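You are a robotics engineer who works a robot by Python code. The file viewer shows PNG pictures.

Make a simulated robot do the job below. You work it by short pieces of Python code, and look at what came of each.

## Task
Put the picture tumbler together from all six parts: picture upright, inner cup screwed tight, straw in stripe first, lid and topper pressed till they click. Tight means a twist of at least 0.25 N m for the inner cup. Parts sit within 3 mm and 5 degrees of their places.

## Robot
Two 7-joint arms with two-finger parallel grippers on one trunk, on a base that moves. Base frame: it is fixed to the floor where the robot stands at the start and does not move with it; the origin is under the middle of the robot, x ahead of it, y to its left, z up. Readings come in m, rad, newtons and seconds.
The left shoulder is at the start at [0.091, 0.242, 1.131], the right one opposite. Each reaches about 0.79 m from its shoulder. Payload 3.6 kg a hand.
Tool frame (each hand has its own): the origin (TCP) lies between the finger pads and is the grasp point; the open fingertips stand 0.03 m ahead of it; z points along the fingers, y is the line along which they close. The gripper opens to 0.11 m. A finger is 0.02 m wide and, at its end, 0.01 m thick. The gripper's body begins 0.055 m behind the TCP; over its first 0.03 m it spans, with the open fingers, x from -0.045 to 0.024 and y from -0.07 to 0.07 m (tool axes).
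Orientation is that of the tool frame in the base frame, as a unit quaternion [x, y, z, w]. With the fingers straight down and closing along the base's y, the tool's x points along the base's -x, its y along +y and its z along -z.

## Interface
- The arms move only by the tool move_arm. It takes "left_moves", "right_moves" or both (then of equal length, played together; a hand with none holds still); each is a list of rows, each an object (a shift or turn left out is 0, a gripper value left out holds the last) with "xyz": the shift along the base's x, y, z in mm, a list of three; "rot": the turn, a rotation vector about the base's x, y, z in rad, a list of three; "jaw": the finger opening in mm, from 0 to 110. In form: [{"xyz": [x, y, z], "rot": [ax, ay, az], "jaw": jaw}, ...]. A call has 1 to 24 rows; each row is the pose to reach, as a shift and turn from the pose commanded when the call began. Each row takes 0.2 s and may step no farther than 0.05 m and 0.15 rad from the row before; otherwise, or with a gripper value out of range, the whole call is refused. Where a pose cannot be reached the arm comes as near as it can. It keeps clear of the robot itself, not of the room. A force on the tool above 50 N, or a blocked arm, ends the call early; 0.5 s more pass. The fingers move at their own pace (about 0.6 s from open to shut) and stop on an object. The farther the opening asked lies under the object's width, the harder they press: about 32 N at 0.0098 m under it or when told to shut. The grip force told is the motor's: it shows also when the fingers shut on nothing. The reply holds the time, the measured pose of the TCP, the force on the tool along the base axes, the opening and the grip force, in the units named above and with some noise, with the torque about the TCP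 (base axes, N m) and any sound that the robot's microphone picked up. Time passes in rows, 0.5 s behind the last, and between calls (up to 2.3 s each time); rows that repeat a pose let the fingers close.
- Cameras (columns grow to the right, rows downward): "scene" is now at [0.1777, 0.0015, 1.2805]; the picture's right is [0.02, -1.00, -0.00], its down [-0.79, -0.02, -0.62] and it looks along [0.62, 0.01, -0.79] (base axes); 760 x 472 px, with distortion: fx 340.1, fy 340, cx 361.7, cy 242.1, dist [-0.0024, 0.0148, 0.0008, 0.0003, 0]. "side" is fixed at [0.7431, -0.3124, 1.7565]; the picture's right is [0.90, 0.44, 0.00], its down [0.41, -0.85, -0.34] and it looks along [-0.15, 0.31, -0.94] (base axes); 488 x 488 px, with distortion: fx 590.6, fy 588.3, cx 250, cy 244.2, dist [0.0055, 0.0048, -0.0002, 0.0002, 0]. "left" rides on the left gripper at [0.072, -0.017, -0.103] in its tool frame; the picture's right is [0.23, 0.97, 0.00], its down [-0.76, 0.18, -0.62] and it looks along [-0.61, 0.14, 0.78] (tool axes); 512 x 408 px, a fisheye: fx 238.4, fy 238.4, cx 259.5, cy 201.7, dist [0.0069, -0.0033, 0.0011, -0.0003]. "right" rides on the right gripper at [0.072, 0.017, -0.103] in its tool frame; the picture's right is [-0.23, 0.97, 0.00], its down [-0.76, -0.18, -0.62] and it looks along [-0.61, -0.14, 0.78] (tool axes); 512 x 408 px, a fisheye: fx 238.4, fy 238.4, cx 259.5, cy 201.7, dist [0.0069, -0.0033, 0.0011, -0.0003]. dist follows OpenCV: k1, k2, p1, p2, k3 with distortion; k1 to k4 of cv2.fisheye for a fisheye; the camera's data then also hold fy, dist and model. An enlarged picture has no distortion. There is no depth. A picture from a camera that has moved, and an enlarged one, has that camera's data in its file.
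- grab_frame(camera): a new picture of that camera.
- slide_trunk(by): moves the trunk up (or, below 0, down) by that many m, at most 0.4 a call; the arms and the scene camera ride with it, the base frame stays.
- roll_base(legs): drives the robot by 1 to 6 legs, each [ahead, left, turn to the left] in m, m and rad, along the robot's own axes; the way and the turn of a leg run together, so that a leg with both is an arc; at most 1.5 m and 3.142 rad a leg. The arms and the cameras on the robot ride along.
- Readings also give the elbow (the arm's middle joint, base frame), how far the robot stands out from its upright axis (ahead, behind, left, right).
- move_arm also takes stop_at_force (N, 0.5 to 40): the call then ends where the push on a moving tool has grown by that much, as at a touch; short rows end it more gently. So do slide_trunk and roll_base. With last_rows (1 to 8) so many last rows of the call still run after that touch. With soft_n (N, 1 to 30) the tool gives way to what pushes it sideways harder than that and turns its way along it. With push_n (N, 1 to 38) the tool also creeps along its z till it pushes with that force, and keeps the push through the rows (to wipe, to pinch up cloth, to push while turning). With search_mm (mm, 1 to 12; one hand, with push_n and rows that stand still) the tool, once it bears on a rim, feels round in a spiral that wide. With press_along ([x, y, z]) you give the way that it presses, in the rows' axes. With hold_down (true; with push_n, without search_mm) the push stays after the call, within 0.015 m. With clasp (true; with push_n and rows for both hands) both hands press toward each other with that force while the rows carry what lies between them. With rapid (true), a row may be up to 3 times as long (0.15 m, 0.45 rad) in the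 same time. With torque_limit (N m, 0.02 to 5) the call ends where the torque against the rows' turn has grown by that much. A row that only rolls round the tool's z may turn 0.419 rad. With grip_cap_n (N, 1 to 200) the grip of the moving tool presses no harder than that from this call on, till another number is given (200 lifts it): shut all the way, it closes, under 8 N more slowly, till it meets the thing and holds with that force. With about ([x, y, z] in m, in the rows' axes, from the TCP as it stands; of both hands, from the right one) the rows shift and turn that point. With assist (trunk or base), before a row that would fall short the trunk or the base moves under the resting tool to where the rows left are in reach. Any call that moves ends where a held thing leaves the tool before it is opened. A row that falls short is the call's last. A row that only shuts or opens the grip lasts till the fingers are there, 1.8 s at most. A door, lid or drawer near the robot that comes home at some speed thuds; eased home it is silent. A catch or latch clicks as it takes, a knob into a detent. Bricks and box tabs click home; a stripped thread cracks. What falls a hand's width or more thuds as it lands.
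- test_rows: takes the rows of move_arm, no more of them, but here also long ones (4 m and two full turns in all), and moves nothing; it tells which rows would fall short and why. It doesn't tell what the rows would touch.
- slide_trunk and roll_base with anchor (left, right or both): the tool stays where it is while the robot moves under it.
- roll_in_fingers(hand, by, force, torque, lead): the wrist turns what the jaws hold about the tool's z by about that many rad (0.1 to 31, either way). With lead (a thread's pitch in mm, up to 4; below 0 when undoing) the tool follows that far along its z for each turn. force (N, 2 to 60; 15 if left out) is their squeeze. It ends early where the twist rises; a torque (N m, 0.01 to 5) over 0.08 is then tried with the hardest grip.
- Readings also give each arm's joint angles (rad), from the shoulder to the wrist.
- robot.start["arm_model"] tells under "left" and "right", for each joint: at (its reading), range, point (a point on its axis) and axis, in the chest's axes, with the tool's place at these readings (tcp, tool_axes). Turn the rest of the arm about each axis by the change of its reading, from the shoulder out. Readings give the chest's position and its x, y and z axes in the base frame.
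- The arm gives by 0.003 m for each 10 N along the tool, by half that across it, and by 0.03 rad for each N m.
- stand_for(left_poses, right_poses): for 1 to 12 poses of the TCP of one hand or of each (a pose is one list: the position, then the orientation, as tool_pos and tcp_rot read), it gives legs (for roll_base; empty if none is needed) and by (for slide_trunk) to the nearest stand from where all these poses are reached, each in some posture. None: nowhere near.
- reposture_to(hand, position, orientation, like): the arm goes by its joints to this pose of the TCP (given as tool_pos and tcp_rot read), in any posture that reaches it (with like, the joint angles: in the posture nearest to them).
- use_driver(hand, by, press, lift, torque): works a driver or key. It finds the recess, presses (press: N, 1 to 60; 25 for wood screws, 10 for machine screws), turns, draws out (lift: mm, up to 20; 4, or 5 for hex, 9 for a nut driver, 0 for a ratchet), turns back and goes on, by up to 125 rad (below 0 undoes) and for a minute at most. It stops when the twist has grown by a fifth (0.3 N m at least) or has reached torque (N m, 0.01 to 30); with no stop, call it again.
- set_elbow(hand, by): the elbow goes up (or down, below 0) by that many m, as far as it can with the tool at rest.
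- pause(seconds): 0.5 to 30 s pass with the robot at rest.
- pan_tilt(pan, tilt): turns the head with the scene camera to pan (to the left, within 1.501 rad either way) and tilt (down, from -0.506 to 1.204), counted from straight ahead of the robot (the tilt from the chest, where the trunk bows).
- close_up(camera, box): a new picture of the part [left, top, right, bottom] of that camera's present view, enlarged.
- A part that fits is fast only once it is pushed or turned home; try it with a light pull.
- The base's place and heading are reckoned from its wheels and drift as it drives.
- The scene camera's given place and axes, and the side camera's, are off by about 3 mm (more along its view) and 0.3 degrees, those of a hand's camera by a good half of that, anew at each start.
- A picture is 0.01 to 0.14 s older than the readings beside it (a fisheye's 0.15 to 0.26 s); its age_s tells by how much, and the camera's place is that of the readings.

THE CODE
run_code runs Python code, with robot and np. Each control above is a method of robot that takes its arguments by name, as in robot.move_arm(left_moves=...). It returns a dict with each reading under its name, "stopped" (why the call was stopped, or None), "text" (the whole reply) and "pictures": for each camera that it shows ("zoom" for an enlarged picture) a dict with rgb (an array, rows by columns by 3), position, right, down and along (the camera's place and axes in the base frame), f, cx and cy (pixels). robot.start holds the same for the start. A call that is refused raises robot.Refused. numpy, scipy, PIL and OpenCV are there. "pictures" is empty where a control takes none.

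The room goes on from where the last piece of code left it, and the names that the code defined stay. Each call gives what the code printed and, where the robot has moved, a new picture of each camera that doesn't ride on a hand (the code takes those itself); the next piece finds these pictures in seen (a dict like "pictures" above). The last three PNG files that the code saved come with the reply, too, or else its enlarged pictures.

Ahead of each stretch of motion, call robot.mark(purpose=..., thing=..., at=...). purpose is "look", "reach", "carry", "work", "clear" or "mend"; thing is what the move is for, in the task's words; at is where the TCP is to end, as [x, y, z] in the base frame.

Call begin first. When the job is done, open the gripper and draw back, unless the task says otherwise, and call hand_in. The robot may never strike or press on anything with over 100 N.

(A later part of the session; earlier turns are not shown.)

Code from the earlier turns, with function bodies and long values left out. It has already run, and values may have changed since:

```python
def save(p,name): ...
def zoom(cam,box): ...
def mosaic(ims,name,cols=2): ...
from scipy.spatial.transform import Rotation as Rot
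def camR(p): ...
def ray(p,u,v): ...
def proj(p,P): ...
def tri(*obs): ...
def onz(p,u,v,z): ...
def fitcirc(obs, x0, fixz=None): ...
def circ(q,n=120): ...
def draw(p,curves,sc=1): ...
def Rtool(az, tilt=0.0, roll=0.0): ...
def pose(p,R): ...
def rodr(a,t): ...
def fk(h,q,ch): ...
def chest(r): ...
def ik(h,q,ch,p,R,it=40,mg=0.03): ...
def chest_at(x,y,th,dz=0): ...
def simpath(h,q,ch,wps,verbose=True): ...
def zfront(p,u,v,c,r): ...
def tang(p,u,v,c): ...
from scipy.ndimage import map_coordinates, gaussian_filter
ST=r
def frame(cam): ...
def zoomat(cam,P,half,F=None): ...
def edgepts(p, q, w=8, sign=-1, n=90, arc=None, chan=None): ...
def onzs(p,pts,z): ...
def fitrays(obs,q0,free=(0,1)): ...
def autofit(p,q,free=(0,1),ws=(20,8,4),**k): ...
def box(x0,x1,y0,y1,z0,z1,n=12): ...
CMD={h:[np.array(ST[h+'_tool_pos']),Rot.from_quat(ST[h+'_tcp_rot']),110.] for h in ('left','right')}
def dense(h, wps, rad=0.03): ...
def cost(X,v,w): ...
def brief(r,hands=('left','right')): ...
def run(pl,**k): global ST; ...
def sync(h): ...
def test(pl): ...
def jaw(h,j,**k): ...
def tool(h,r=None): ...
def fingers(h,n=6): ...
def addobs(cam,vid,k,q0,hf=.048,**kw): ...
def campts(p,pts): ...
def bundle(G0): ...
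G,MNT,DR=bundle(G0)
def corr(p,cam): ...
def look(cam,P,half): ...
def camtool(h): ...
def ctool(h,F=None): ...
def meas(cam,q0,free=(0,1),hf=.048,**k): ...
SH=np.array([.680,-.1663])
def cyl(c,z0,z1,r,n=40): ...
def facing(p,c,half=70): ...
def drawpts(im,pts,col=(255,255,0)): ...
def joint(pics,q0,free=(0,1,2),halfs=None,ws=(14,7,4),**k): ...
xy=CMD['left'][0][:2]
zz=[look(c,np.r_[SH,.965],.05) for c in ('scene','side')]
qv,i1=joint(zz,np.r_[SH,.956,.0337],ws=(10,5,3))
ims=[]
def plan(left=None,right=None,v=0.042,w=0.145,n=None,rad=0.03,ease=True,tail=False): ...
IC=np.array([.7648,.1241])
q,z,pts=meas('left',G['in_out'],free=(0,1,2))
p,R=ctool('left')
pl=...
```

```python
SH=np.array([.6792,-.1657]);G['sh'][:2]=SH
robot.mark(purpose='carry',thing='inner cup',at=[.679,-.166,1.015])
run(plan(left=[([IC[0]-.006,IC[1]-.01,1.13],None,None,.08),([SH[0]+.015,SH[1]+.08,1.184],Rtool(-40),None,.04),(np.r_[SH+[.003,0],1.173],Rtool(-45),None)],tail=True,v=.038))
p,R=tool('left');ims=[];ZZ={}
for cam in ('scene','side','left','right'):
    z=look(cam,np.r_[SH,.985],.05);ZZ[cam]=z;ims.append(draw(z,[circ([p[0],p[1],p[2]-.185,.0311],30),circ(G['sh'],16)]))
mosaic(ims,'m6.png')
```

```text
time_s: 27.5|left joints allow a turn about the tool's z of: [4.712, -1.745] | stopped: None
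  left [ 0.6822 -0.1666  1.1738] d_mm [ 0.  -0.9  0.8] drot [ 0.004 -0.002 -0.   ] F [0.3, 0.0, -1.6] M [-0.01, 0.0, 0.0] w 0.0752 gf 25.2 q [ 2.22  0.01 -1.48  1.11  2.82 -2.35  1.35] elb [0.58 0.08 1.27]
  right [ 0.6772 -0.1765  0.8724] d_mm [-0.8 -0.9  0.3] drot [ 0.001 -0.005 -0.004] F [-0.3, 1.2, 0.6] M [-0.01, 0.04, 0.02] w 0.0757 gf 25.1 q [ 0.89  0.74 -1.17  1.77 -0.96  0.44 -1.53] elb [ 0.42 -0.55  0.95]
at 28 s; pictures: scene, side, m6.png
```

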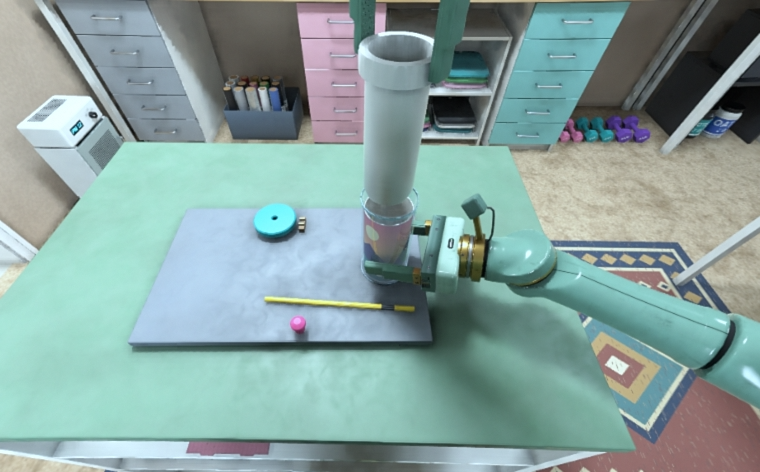

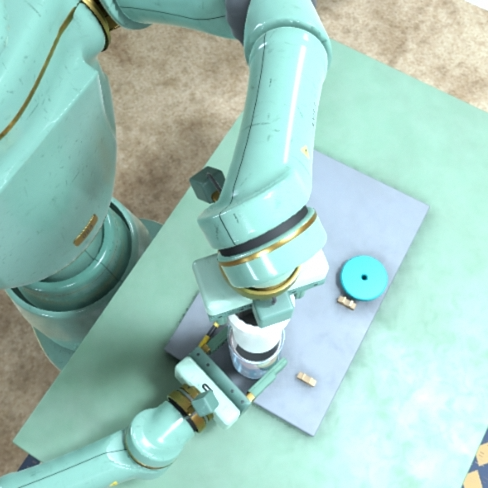

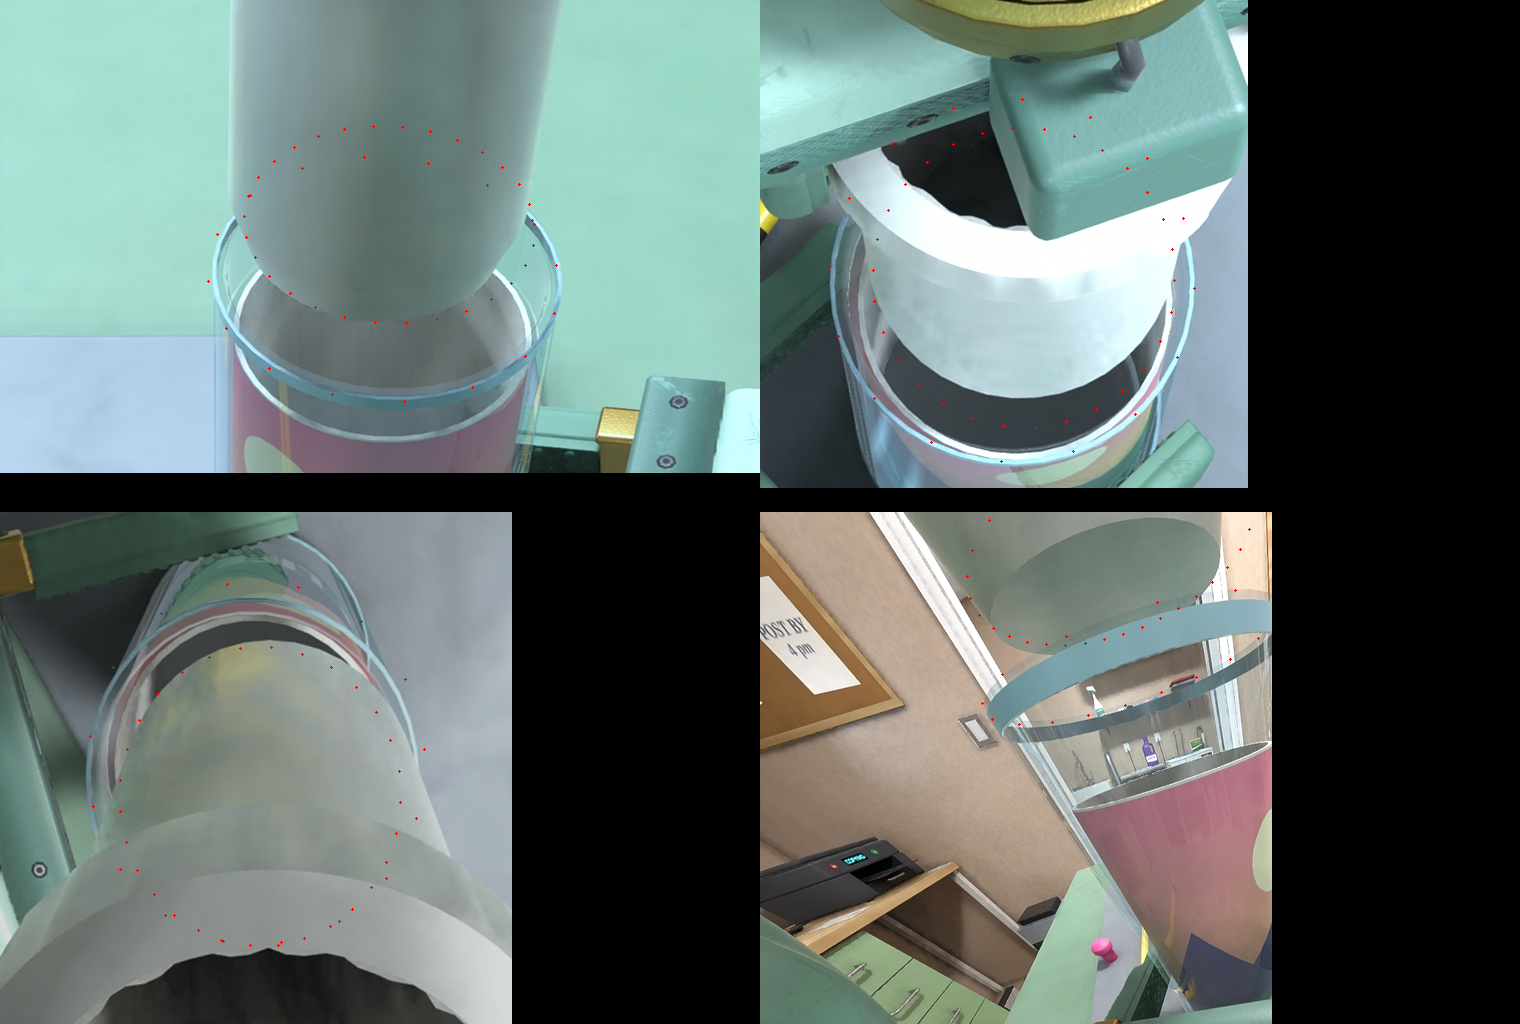

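```python
def sil(p,c,zs,r,w=10):
    # lateral offset (mm) of a vertical cylinder's two outlines from the guess; returns normal, offset, radius
    im=gaussian_filter(p['rgb'].astype(float),(0.8,0.8,0));d=np.array(c[:2])-p['position'][:2];D=np.linalg.norm(d);d/=D;nrm=np.array([-d[1],d[0]]);res=[]
    for sg in (1,-1):
        e=[]
        for z in zs:
            base=np.array(c[:2])+sg*nrm*r*np.sqrt(1-(r/D)**2)-d*r*r/D
            a,b=proj(p,[np.r_[base,z],np.r_[base,z+.005]]);t=(b-a)/np.linalg.norm(b-a);nn=np.array([t[1],-t[0]])
            s=np.arange(-w,w+.01,.25);X=a+s[:,None]*nn
            V=np.array([map_coordinates(im[...,k],[X[:,1],X[:,0]],order=1,mode='nearest') for k in range(3)]).T
            j=np.linalg.norm(gaussian_filter(np.gradient(V,axis=0),(2,0)),axis=1).argmax()
            o,dd=ray(p,*X[j]);dd=dd[:2]/np.linalg.norm(dd[:2]);ww=o[:2]-np.array(c[:2]);e.append(dd[0]*ww[1]-dd[1]*ww[0])
        res.append(np.median(e))
    return nrm,(res[0]+res[1])/2*1000,(res[0]-res[1])/2*1000
A=[];b=[]
for cam,h in (('scene',95),('side',100),('left',80)):
    qs,_=joint([ZZ[cam]],G['sh'],free=(0,1),halfs=[h])
    o=sil(ZZ[cam],qs[:2]+[0,.0015],np.linspace(1.002,1.02,6),.0311,w=9);print(cam,o);A.append(o[0]);b.append(o[1]+o[0][1]*1.5)
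print('offset mm',np.linalg.lstsq(np.array(A),np.array(b),rcond=None)[0])
zt=[look(c,[.68,-.166,1.158],.05) for c in ('scene',)]
qt,i3=joint(zt,[.681,-.165,1.158,.0369]);
```

```text
[ 0.6797 -0.1665  0.9763  0.0382] 0.05 [36]
scene (array([0.1701, 0.9854]), np.float64(1.4502076629426195), np.float64(30.75772498513317))
[ 0.6795 -0.1663  0.9763  0.0382] 0.1 [49]
side (array([-0.9189, -0.3946]), np.float64(-0.4198095886375677), np.float64(31.545068300255863))
[ 0.6781 -0.1682  0.9763  0.0382] 0.17 [19]
left (array([0.5392, 0.8422]), np.float64(0.6717743428859245), np.float64(32.127832878354994))
offset mm [-0.2571  2.8145]
[ 0.6875 -0.1652  1.1562  0.0369] 0.1 [47]
at 28 s; pictures: 186_zoom.png
```

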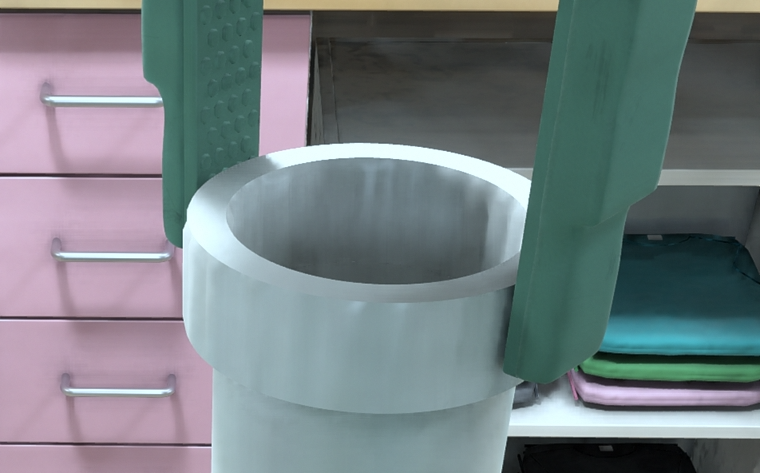

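```python
p0=CMD['left'][0].copy();xy=p0[:2]+[-.001,-.0008];Rc=Rot.from_rotvec([-.011,-.007,0])*CMD['left'][1]
r=run(plan(left=[(np.r_[xy,p0[2]-.012],Rc,None,.004),(np.r_[xy,1.12],None,None)],v=.005,ease=False),stop_at_force=4)
def yawed(R,deg): return Rot.from_euler('z',deg,degrees=True)*R
ecc=np.array([.0009,.0002,0])
cc=CMD['left'][0]+Rc.apply(ecc);print('cmd centre',cc)
Rw=yawed(Rot.from_rotvec([-.005,-.003,0])*Rtool(-45),85)
pl=plan(left=[(np.r_[(cc-Rw.apply(ecc))[:2],1.03],Rw,None)]);test(pl)
ims=[]
for cam in ('scene','side','left','right'):
    z=look(cam,np.r_[SH,.965],.05);ZZ[cam]=z;ims.append(z['rgb'])
mosaic(ims,'m6.png')
```

```text
time_s: 30.1|left joints allow a turn about the tool's z of: [4.887, -1.92] | stopped: None
  left [ 0.6819 -0.1663  1.121 ] d_mm [0.7 0.2 1. ] drot [ 0.003 -0.001  0.001] F [0.0, 0.2, -1.3] M [-0.03, 0.01, -0.04] w 0.0752 gf 25.2 q [ 2.1   0.06 -1.47  1.27  2.64 -2.22  1.34] elb [0.6  0.1  1.24]
  right [ 0.6773 -0.1764  0.8724] d_mm [-0.7 -0.8  0.3] drot [ 0.004 -0.004 -0.003] F [0.0, 0.4, 0.3] M [0.02, 0.06, 0.02] w 0.0757 gf 24.3 q [ 0.89  0.74 -1.17  1.77 -0.96  0.44 -1.53] elb [ 0.42 -0.55  0.95]
cmd centre [ 0.6807 -0.1657  1.12  ]
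rows [12] every row is in reach
at 30 s; pictures: scene, side, m6.png
```

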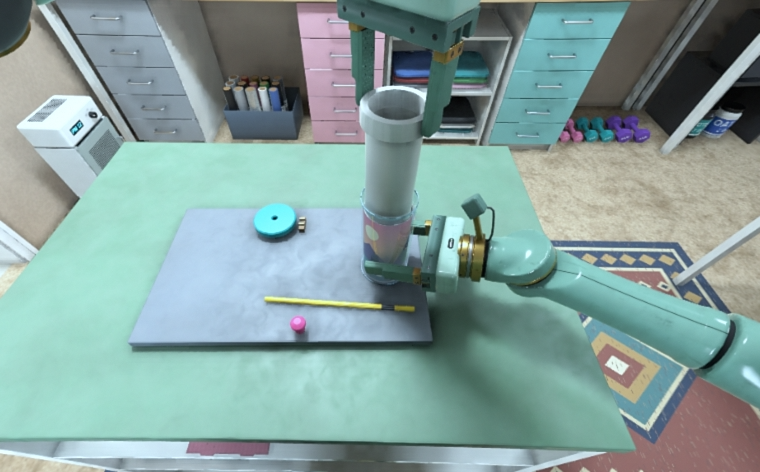

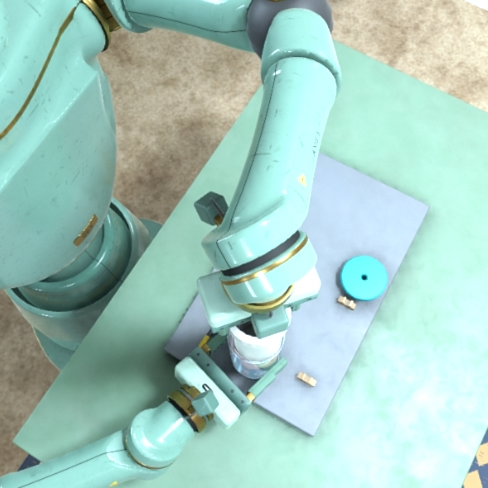

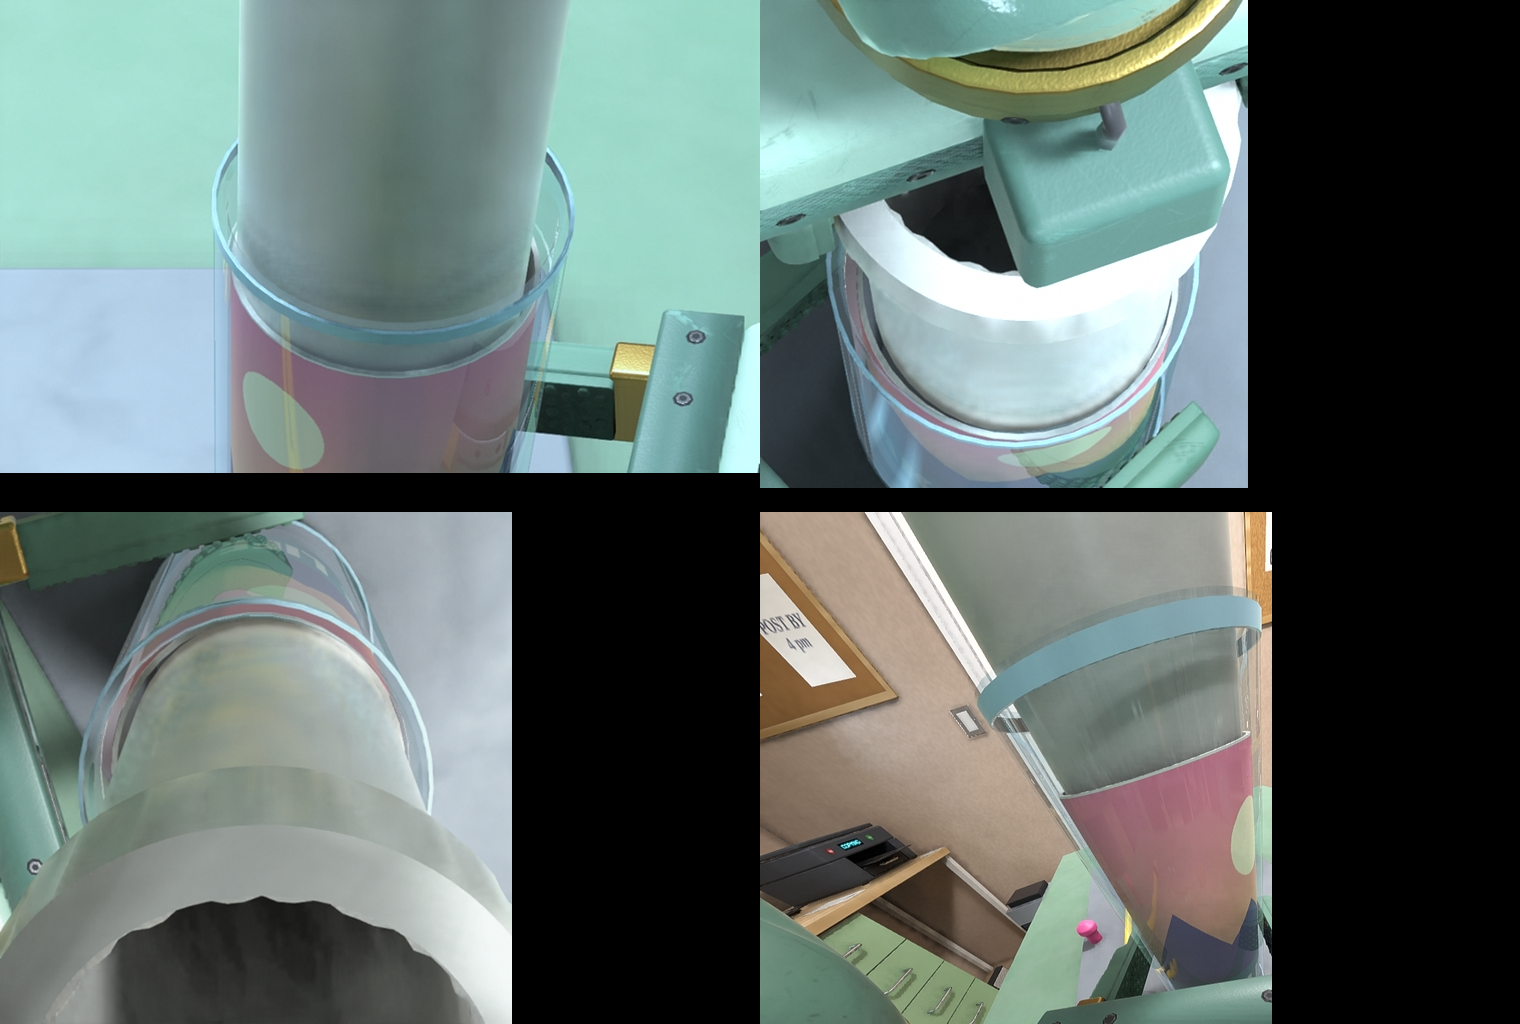

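```python
c2=cc[:2]+[-.0008,-.0007];xy=c2-Rw.apply(ecc)[:2]
r=run(plan(left=[(np.r_[xy,1.035],Rw,None,.003),(np.r_[xy,1.008],None,None)],v=.005,ease=False),stop_at_force=5)
ims=[]
for cam in ('scene','side','left','right'):
    z=look(cam,np.r_[SH,.98],.05);ZZ[cam]=z;ims.append(z['rgb'])
mosaic(ims,'m6.png')
```

```text
time_s: 35.2|left joints allow a turn about the tool's z of: [6.283, -0.698]|stopped in row 23 (left hand): the force on the tool changed by as much as was asked; the commanded pose now lies on the row's line, as far along as the tool got | stopped: stopped in row 23 (left hand): the force on the tool changed by as much as was asked; the commanded pose now lies on the row's line, as far along as the tool got
  left [ 0.6818 -0.1651  1.0155] d_mm [1.1 0.9 7.5] drot [ 0.002 -0.006  0.006] F [-0.5, -1.3, 0.3] M [-0.12, 0.08, -0.03] w 0.0752 gf 24.9 q [ 2.14  0.07 -1.86  1.41  2.5  -1.67  2.54] elb [0.6  0.11 1.24]
  right [ 0.6772 -0.1761  0.8724] d_mm [-0.8 -0.5  0.3] drot [-0.    -0.004 -0.003] F [-0.6, 0.2, -0.1] M [0.07, 0.01, 0.05] w 0.0757 gf 24.9 q [ 0.89  0.74 -1.17  1.77 -0.96  0.44 -1.53] elb [ 0.42 -0.55  0.95]
at 35 s; pictures: scene, side, m6.png
```

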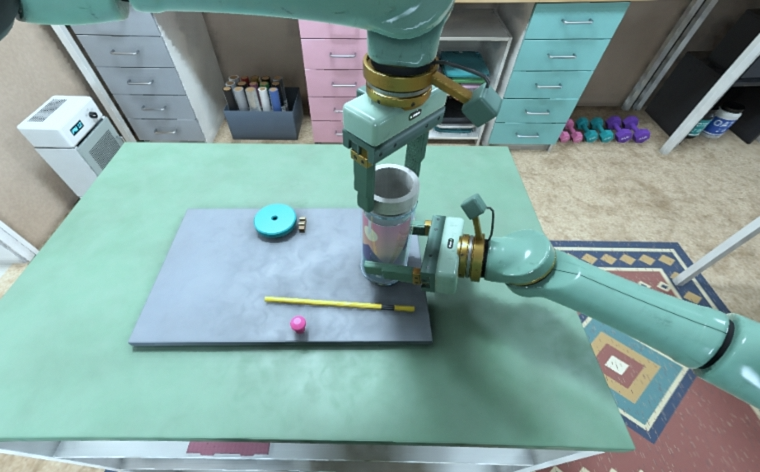

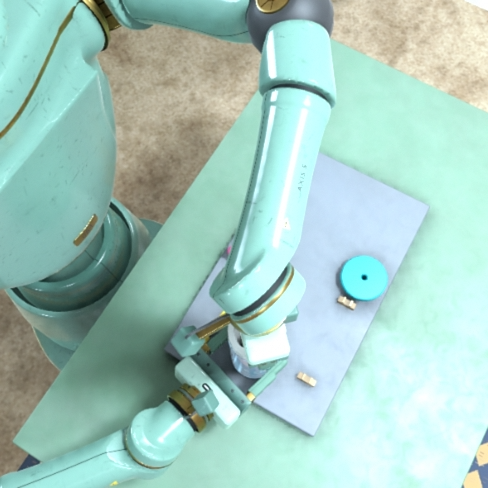

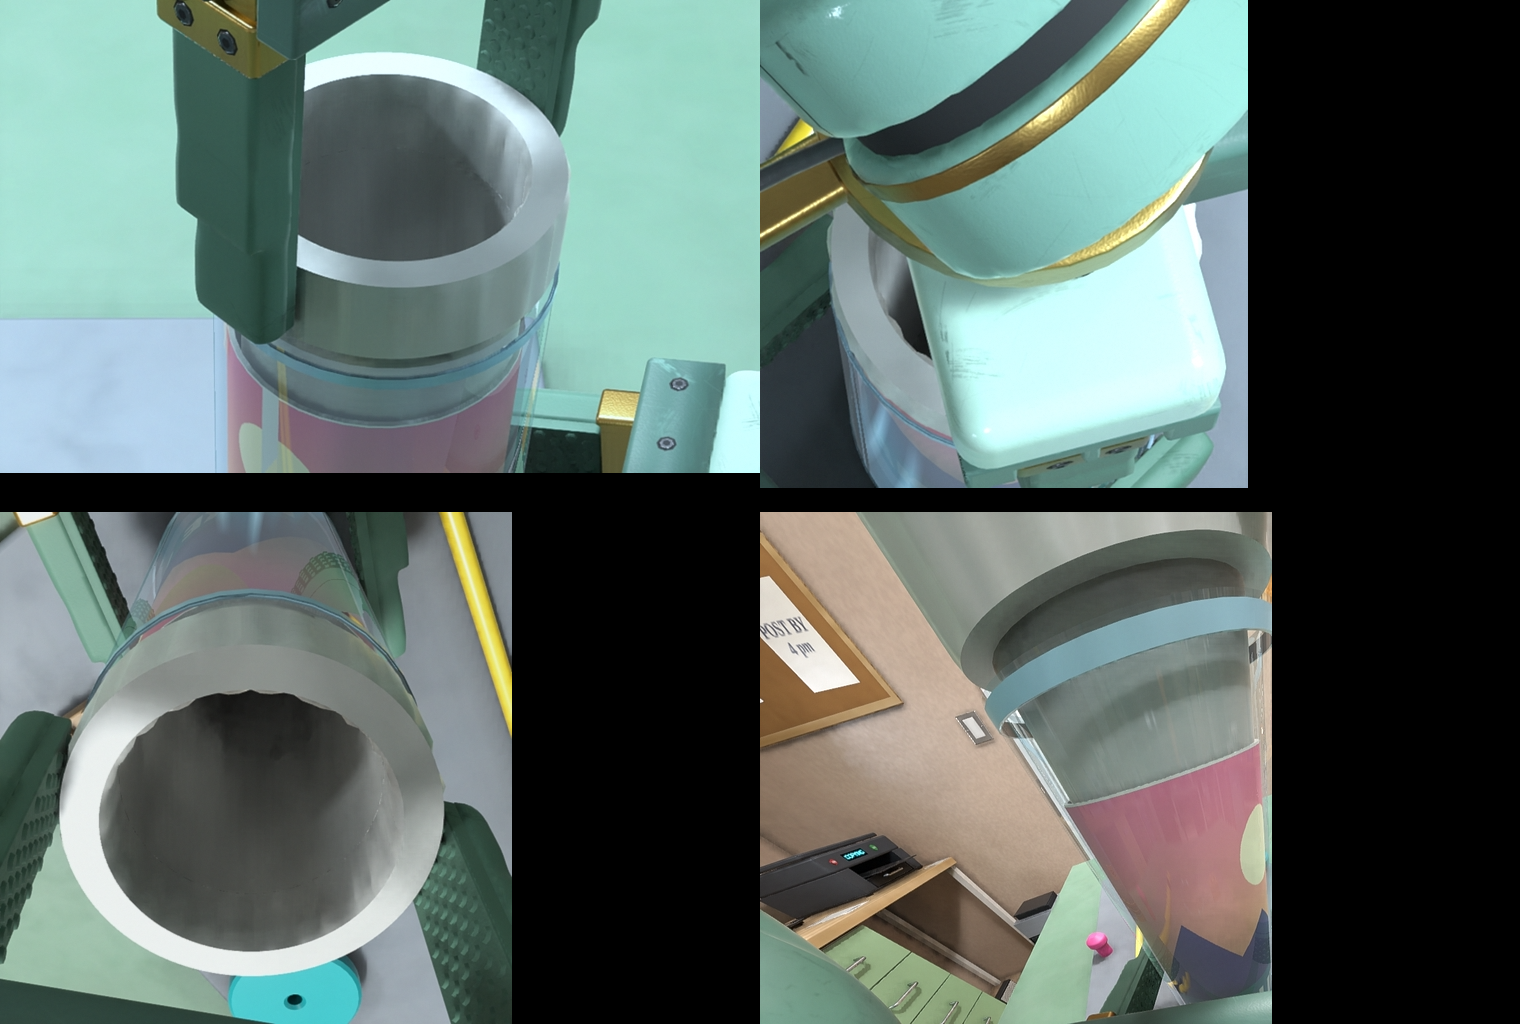

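```python
q,z,pts=meas('left',np.r_[SH,1.0005,.0369],free=(0,1,2));p,R=ctool('left');print('cup in tool',R.inv().apply(q[:3]-p))
CMD['left'][0]=np.r_[xy,1.0155];CMD['left'][1]=Rw
def turn(total,step,first=None,**k):
    global ST
    n=int(round(total/step));a=np.arange(1,n+1)*step
    if first: a=np.r_[first,first+a][:24]
    rows=[dict(rot=[0,0,-float(t)]) for t in a];R0=tool('left')[1]
    r=robot.move_arm(left_moves=rows,about=[float(x) for x in R0.apply(ecc)],**k);ST=r;sync('left');brief(r)
    print('yaw now',np.degrees(np.arctan2(*(-tool('left')[1].apply([1,0,0]))[[1,0]])));return r
robot.mark(purpose='work',thing='inner cup',at=[.680,-.166,1.012])
try: r=turn(2.75,.25,first=.12,push_n=5,torque_limit=.2,grip_cap_n=14)
except robot.Refused as e: print(e)
ims=[]
for cam in ('scene','right'):
    z=look(cam,np.r_[SH,.98],.05);ZZ[cam]=z;ims.append(z['rgb'])
mosaic(ims,'m6.png')
```

```text
left [ 0.6801 -0.1662  1.0013  0.0369] 0.04 73
cup in tool [0.0009 0.0002 0.0153]
time_s: 38.1|left joints allow a turn about the tool's z of: [3.491, -3.665] | stopped: None
  left [ 0.6805 -0.1653  1.0143] d_mm [0. 0. 0.] drot [0. 0. 0.] F [1.4, -1.5, 2.9] M [0.0, -0.11, 0.05] w 0.0753 gf 13.4 q [ 1.72  0.08 -1.29  1.42  2.34 -2.31  0.09] elb [0.62 0.1  1.13]
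  right [ 0.6771 -0.1747  0.8729] d_mm [-0.9  0.9  0.8] drot [ 0.002 -0.006 -0.003] F [-0.3, 1.2, 0.0] M [-0.01, -0.07, -0.06] w 0.0757 gf 24.5 q [ 0.89  0.74 -1.17  1.77 -0.96  0.43 -1.54] elb [ 0.41 -0.55  0.95]
yaw now -124.56356955235256
at 38 s; pictures: scene, side, m6.png
```

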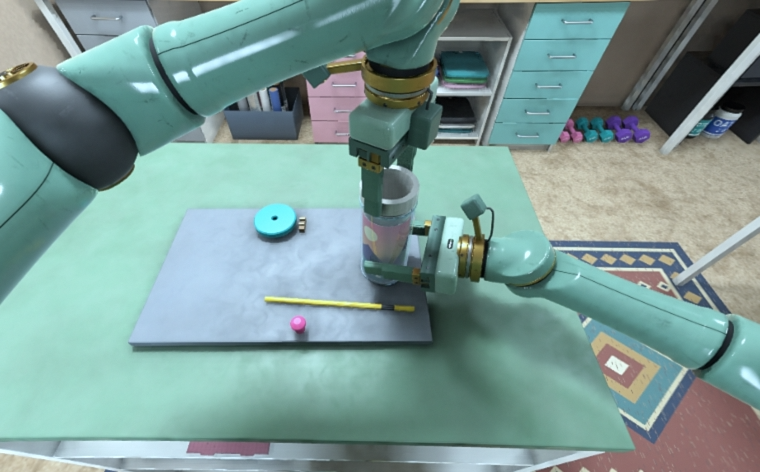

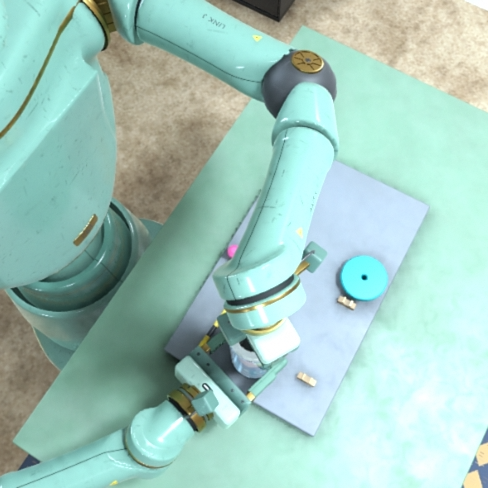

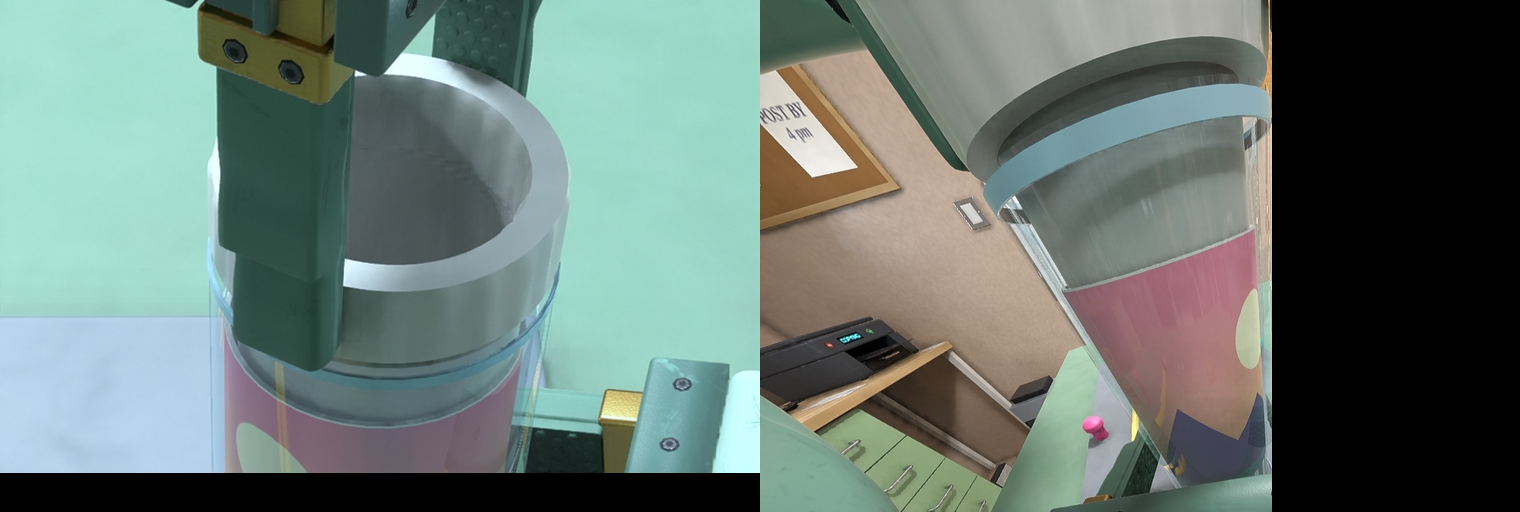

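```python
def gapview():
    F=frame('right');d=F['position'][:2]-SH;d/=np.linalg.norm(d)
    return look('right',np.r_[SH+d*.038,.978],.012)['rgb'],look('scene',np.r_[SH+[-.005,-.036],.98],.02)['rgb']
g0=gapview()
r=turn(2.85,.15,push_n=5,torque_limit=.25)
g1=gapview()
mosaic([*g0,*g1],'m6.png')
```

```text
Traceback (most recent call last):
  File "code32", line 4, in gapview
    return look('right',np.r_[SH+d*.038,.978],.012)['rgb'],look('scene',np.r_[SH+[-.005,-.036],.98],.02)['rgb']
           ~~~~^^^^^^^^^^^^^^^^^^^^^^^^^^^^^^^^^^^^
  File "code18", line 7, in look
    def look(cam,P,half): return corr(zoomat(cam,P,half),cam)
                                      ~~~~~~^^^^^^^^^^^^
  File "code12", line 9, in zoomat
    return zoom(cam,[int(max(0,u-s)),int(max(0,v-s)),int(min(W,u+s+1)),int(min(H,v+s+1))])
  File "code2", line 3, in zoom
    return robot.close_up(camera=cam,box=list(box))['pictures']['zoom']
           ~~~~~~~~~~~~~~^^^^^^^^^^^^^^^^^^^^^^^^^^
Refused: -1 is not a number from 0 to 408
at 38 s; pictures: none, as the robot has not moved
```

```python
def gapview():
    return look('right',np.r_[SH,.975],.04)['rgb'],look('scene',np.r_[SH+[-.015,-.025],.98],.025)['rgb']
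g0=gapview()
r=turn(2.8,.14,push_n=5,torque_limit=.25)
g1=gapview()
mosaic([*g0,*g1],'m6.png')
```

```text
time_s: 42.5|left joints allow a turn about the tool's z of: [0.698, -6.283] | stopped: None
  left [ 0.681  -0.1647  1.0125] d_mm [0. 0. 0.] drot [0. 0. 0.] F [0.6, -2.5, 4.1] M [-0.12, -0.2, 0.06] w 0.0753 gf 13.8 q [ 1.52 -0.01 -1.01  1.42  2.53 -2.9  -2.29] elb [0.61 0.08 1.07]
  right [ 0.677  -0.1745  0.873 ] d_mm [-1.   1.1  0.9] drot [ 0.002 -0.006 -0.003] F [-0.9, 2.3, -0.4] M [0.0, -0.03, -0.06] w 0.0757 gf 25.2 q [ 0.89  0.74 -1.17  1.77 -0.96  0.43 -1.53] elb [ 0.41 -0.55  0.95]
yaw now 75.04628839485609
at 42 s; pictures: scene, side, m6.png
```

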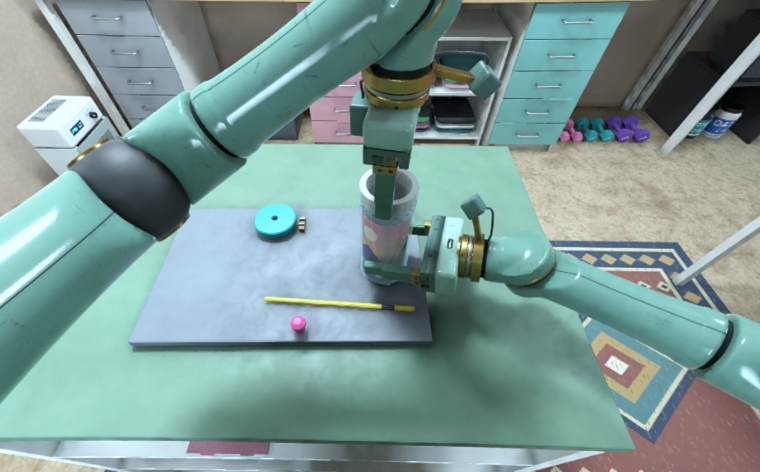

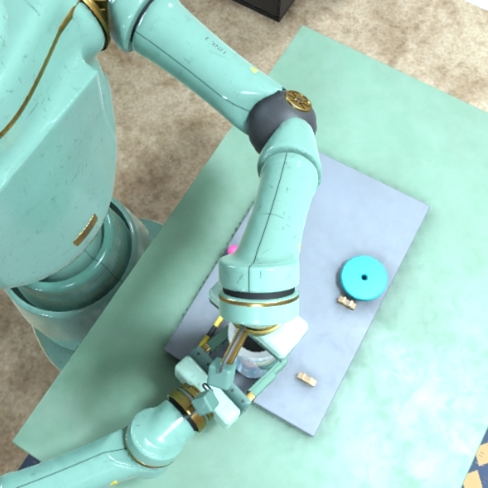

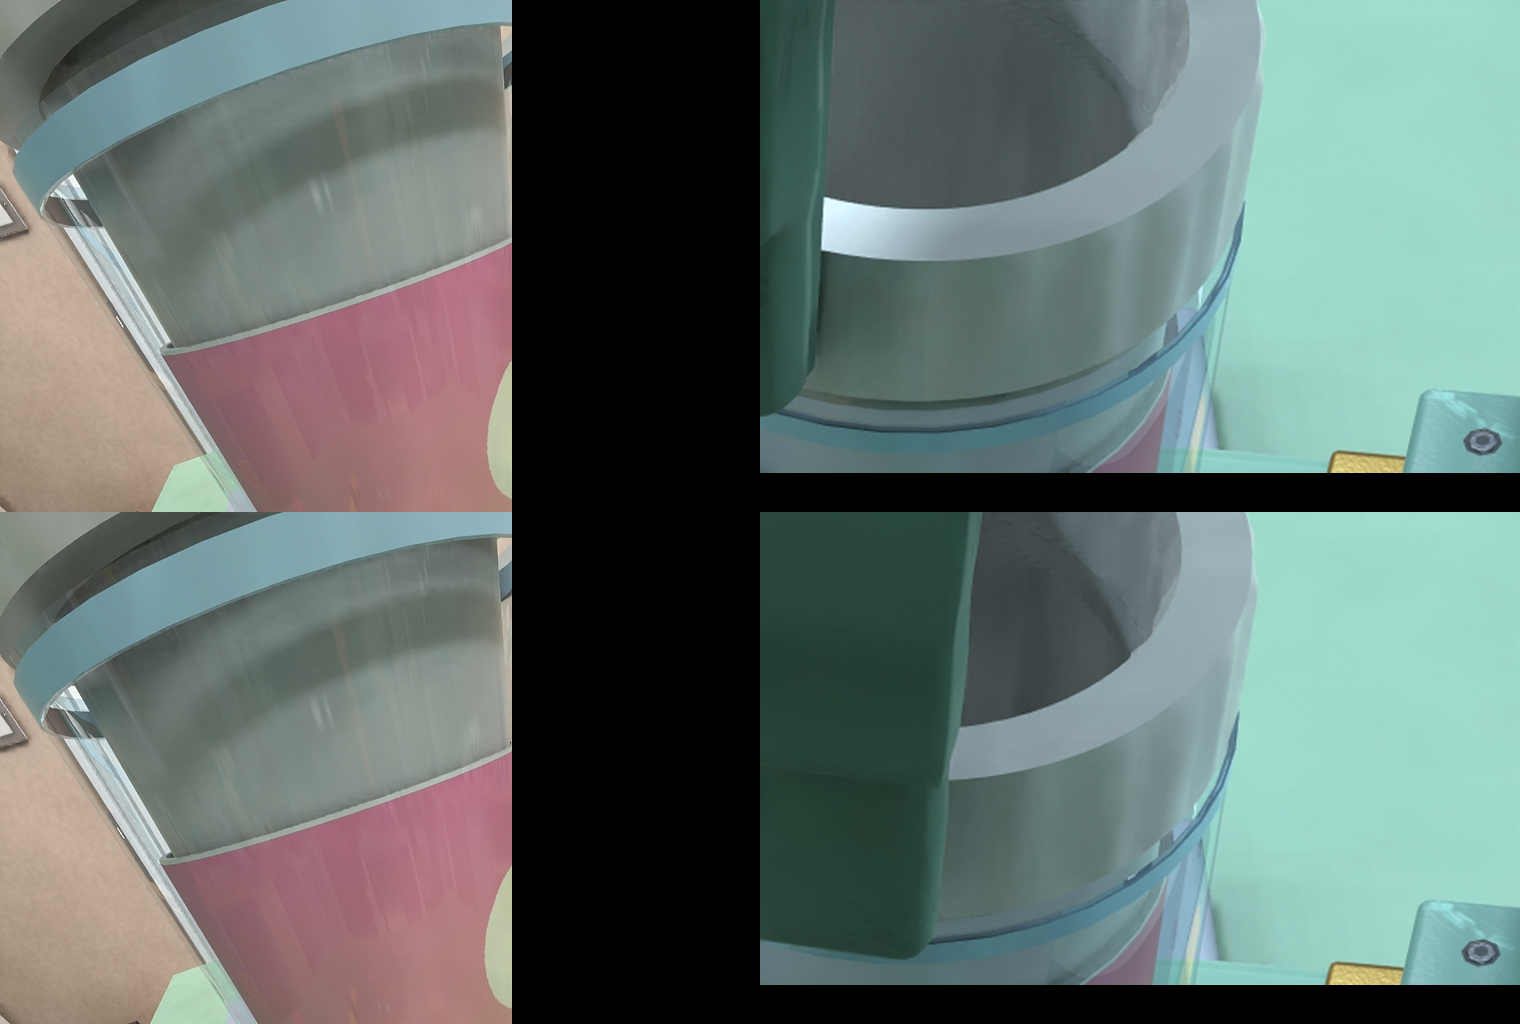

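```python
za=zoom('right',[85,0,135,40]);zb=look('right',np.r_[SH,.98],.05)
zc=look('scene',np.r_[SH+[-.008,-.037],.978],.012)
mosaic([za['rgb'],zb['rgb'],zc['rgb']],'m6.png',cols=2)
print(zb['f'],zb['cx'],zb['cy'])
```

```text
210.5 451.3 451.3
at 42 s; pictures: m6.png
```

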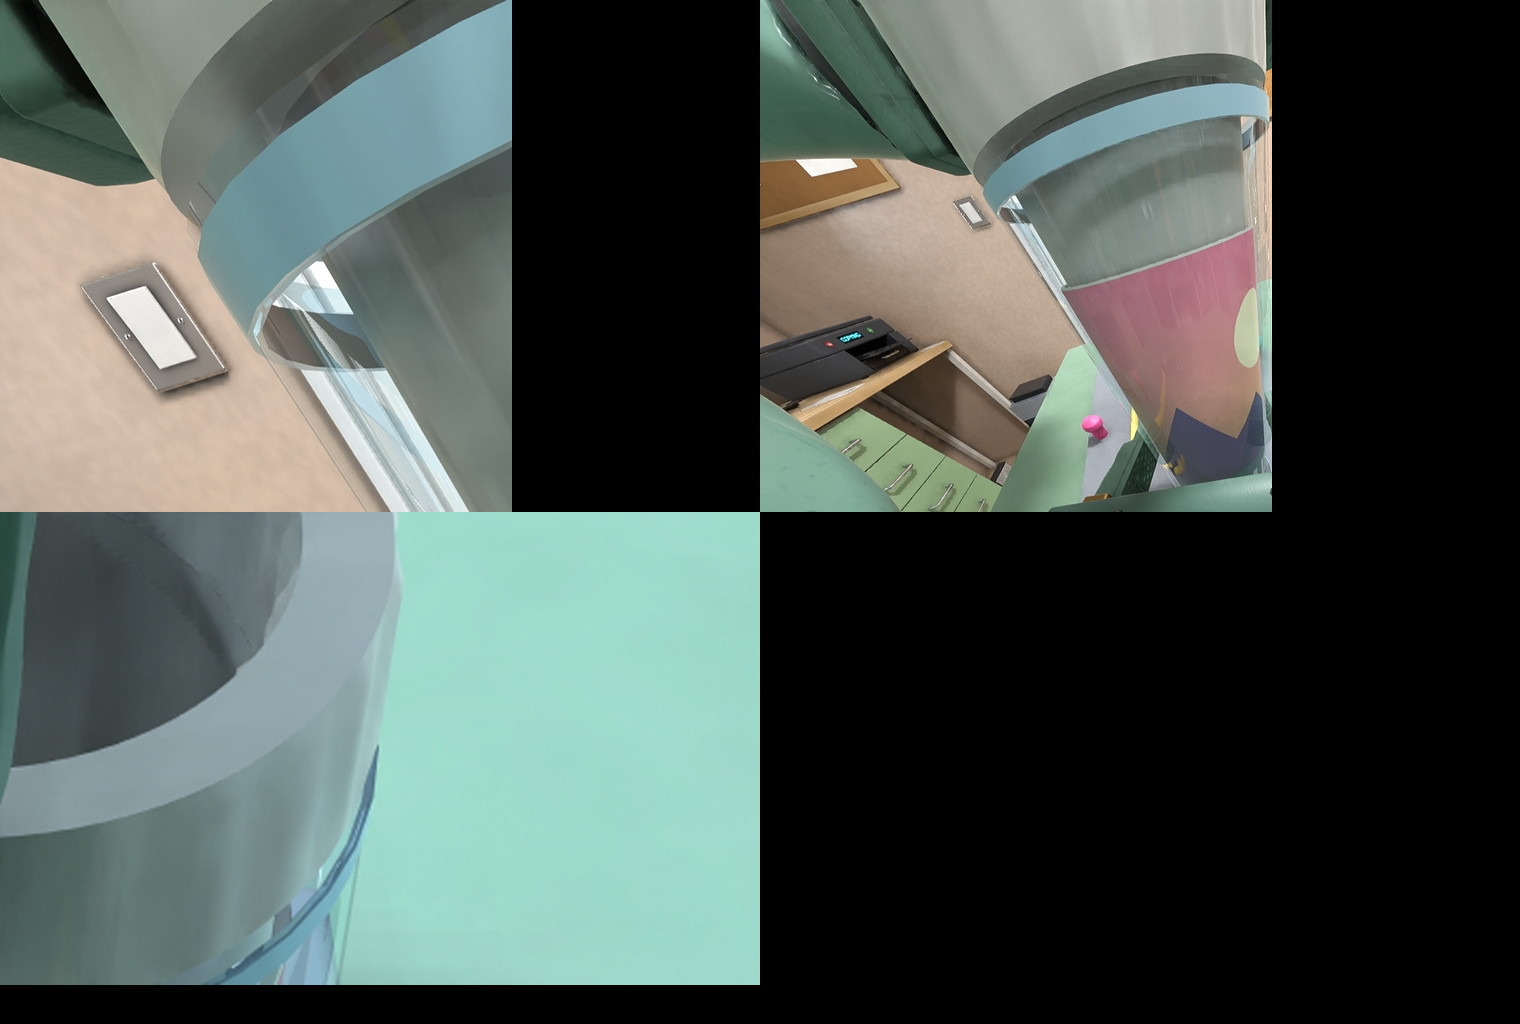

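```python
Rm=Rot.concatenate([tool('left')[1],ctool('left')[1]]).mean();Rl=Rtool(75.05);lev=Rl*Rm.inv();print('level by',lev.as_rotvec())
def contrv(Rs):
    out=[];prev=np.zeros(3)
    for R in Rs:
        rv=R.as_rotvec();m=np.linalg.norm(rv)
        if m>1e-6:
            alt=rv*(1-2*np.pi/m)
            if np.linalg.norm(alt-prev)<np.linalg.norm(rv-prev):rv=alt
        prev=rv;out.append([float(x) for x in rv])
    return out
ang=np.r_[0,0,.2+np.arange(0,11)*.4]
rv=contrv([Rot.from_euler('z',a)*lev for a in ang])
rows=[dict(xyz=[0,-1.5 if i else 0,0.5 if i else 0],rot=x if i else [0,0,0],jaw=88) for i,x in enumerate(rv)]
r=robot.move_arm(left_moves=rows);ST=r;sync('left');CMD['left'][2]=88;brief(r)
q,z,pts=meas('scene',np.r_[SH,.9985,.0369]);print(ctool('left')[0]);
q,z2_,pts=meas('left',np.r_[SH,.9985,.0369],free=(0,1,2));p,R=ctool('left');print('cup in tool',R.inv().apply(q[:3]-p))
```

```text
level by [-0.0003  0.0016  0.0002]
time_s: 46.6|left joints allow a turn about the tool's z of: [4.887, -2.269] | stopped: None
  left [ 0.6814 -0.1667  1.0121] d_mm [0. 0. 0.] drot [0. 0. 0.] F [-0.2, 0.3, 0.4] M [-0.01, 0.01, 0.0] w 0.0884 gf 0.1 q [ 2.17  0.06 -1.9   1.42  2.51 -1.63  1.05] elb [0.59 0.1  1.25]
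  right [ 0.6763 -0.1762  0.8724] d_mm [-1.7 -0.6  0.3] drot [ 0.004 -0.006 -0.002] F [-0.1, -0.6, -0.1] M [0.05, -0.02, 0.01] w 0.0757 gf 24.1 q [ 0.89  0.74 -1.16  1.77 -0.96  0.44 -1.54] elb [ 0.41 -0.55  0.95]
  scene [ 0.681  -0.1652  0.9985  0.0369] 0.15 87
[ 0.6813 -0.1674  1.0126]
  left [ 0.6809 -0.1658  0.9993  0.0369] 0.07 81
cup in tool [0.0014 0.0008 0.0133]
at 47 s; pictures: scene, side, 237_zoom.png, 240_zoom.png
```

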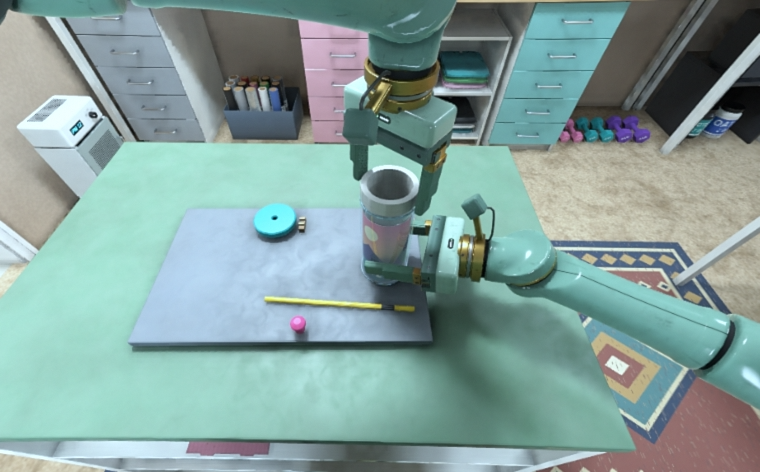

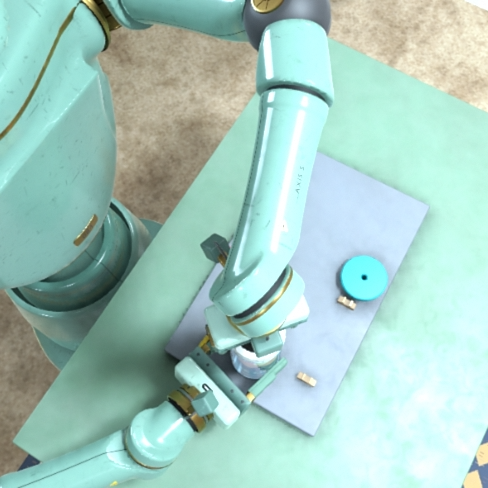

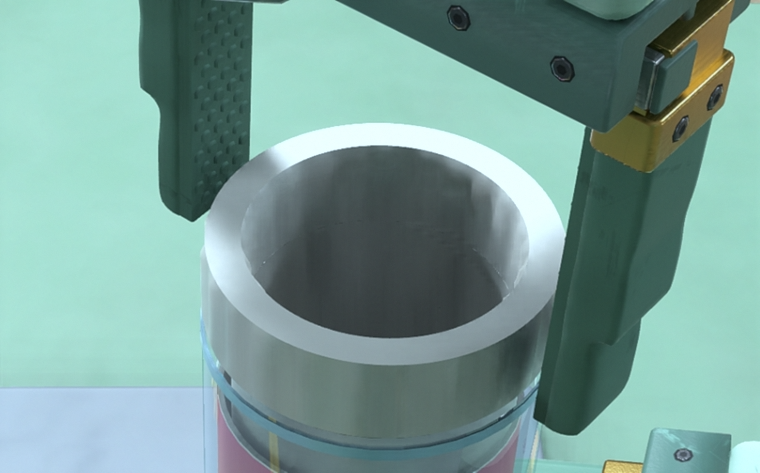

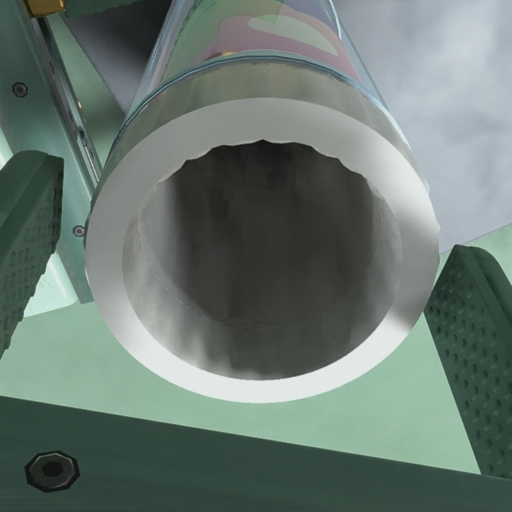

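```python
r=robot.move_arm(left_moves=[dict(xyz=[-.4,1.2,.5],jaw=0)],grip_cap_n=14);ST=r;sync('left');CMD['left'][2]=0;brief(r)
q,z2_,pts=meas('left',np.r_[SH,.9985,.0369],free=(0,1,2));p,R=ctool('left');e=R.inv().apply(q[:3]-p);print('cup in tool',e)
ecc=np.array([float(np.clip(e[0],-.0015,.0015)),0,0])
def turnrows(a,**k):
    global ST
    rows=[dict(rot=[0,0,-float(t)]) for t in a];R0=tool('left')[1]
    r=robot.move_arm(left_moves=rows,about=[float(x) for x in R0.apply(ecc)],**k);ST=r;sync('left');brief(r)
    print('yaw now',np.degrees(np.arctan2(*(-tool('left')[1].apply([1,0,0]))[[1,0]])));return r
r=turnrows(np.cumsum([.12]+[.25]*9+[.18,.14]+[.1]*12),push_n=3,torque_limit=.27)
zb=look('right',np.r_[SH,.98],.05)
mosaic([zb['rgb'],look('scene',np.r_[SH,.98],.05)['rgb']],'m6.png')
```

```text
time_s: 47.8|left joints allow a turn about the tool's z of: [4.887, -2.269] | stopped: None
  left [ 0.6812 -0.1647  1.0125] d_mm [0. 0. 0.] drot [0. 0. 0.] F [0.2, -1.7, 1.5] M [-0.07, 0.08, -0.03] w 0.0758 gf 12.2 q [ 2.17  0.07 -1.9   1.42  2.51 -1.63  1.04] elb [0.6  0.1  1.24]
  right [ 0.6762 -0.1759  0.8726] d_mm [-1.8 -0.3  0.5] drot [ 0.002 -0.009 -0.001] F [1.8, 1.4, 0.8] M [0.06, -0.05, 0.04] w 0.0757 gf 24.4 q [ 0.89  0.74 -1.17  1.77 -0.96  0.44 -1.53] elb [ 0.42 -0.55  0.95]
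  left [ 0.6796 -0.1649  0.9975  0.0369] 0.09 80
cup in tool [0.0009 0.0001 0.0141]
time_s: 53.6|left joints allow a turn about the tool's z of: [1.222, -5.934]|stopped in row 23 (left hand): the torque grew by the amount asked; the commanded pose is now the measured one | stopped: stopped in row 23 (left hand): the torque grew by the amount asked; the commanded pose is now the measured one
  left [ 0.6788 -0.1629  1.0093] d_mm [0. 0. 0.] drot [0. 0. 0.] F [-0.8, -1.8, 2.0] M [-0.1, -0.02, -0.29] w 0.0742 gf 11.1 q [ 1.61  0.05 -1.16  1.43  2.38 -2.55 -2.01] elb [0.62 0.1  1.1 ]
  right [ 0.6761 -0.1764  0.8721] d_mm [-1.9 -0.8 -0. ] drot [ 0.003 -0.005 -0.002] F [0.2, -0.9, -0.2] M [0.02, -0.05, 0.22] w 0.0759 gf 25.1 q [ 0.89  0.74 -1.16  1.77 -0.96  0.44 -1.54] elb [ 0.41 -0.55  0.95]
yaw now 106.00810254757052
at 54 s; pictures: scene, side, m6.png
```

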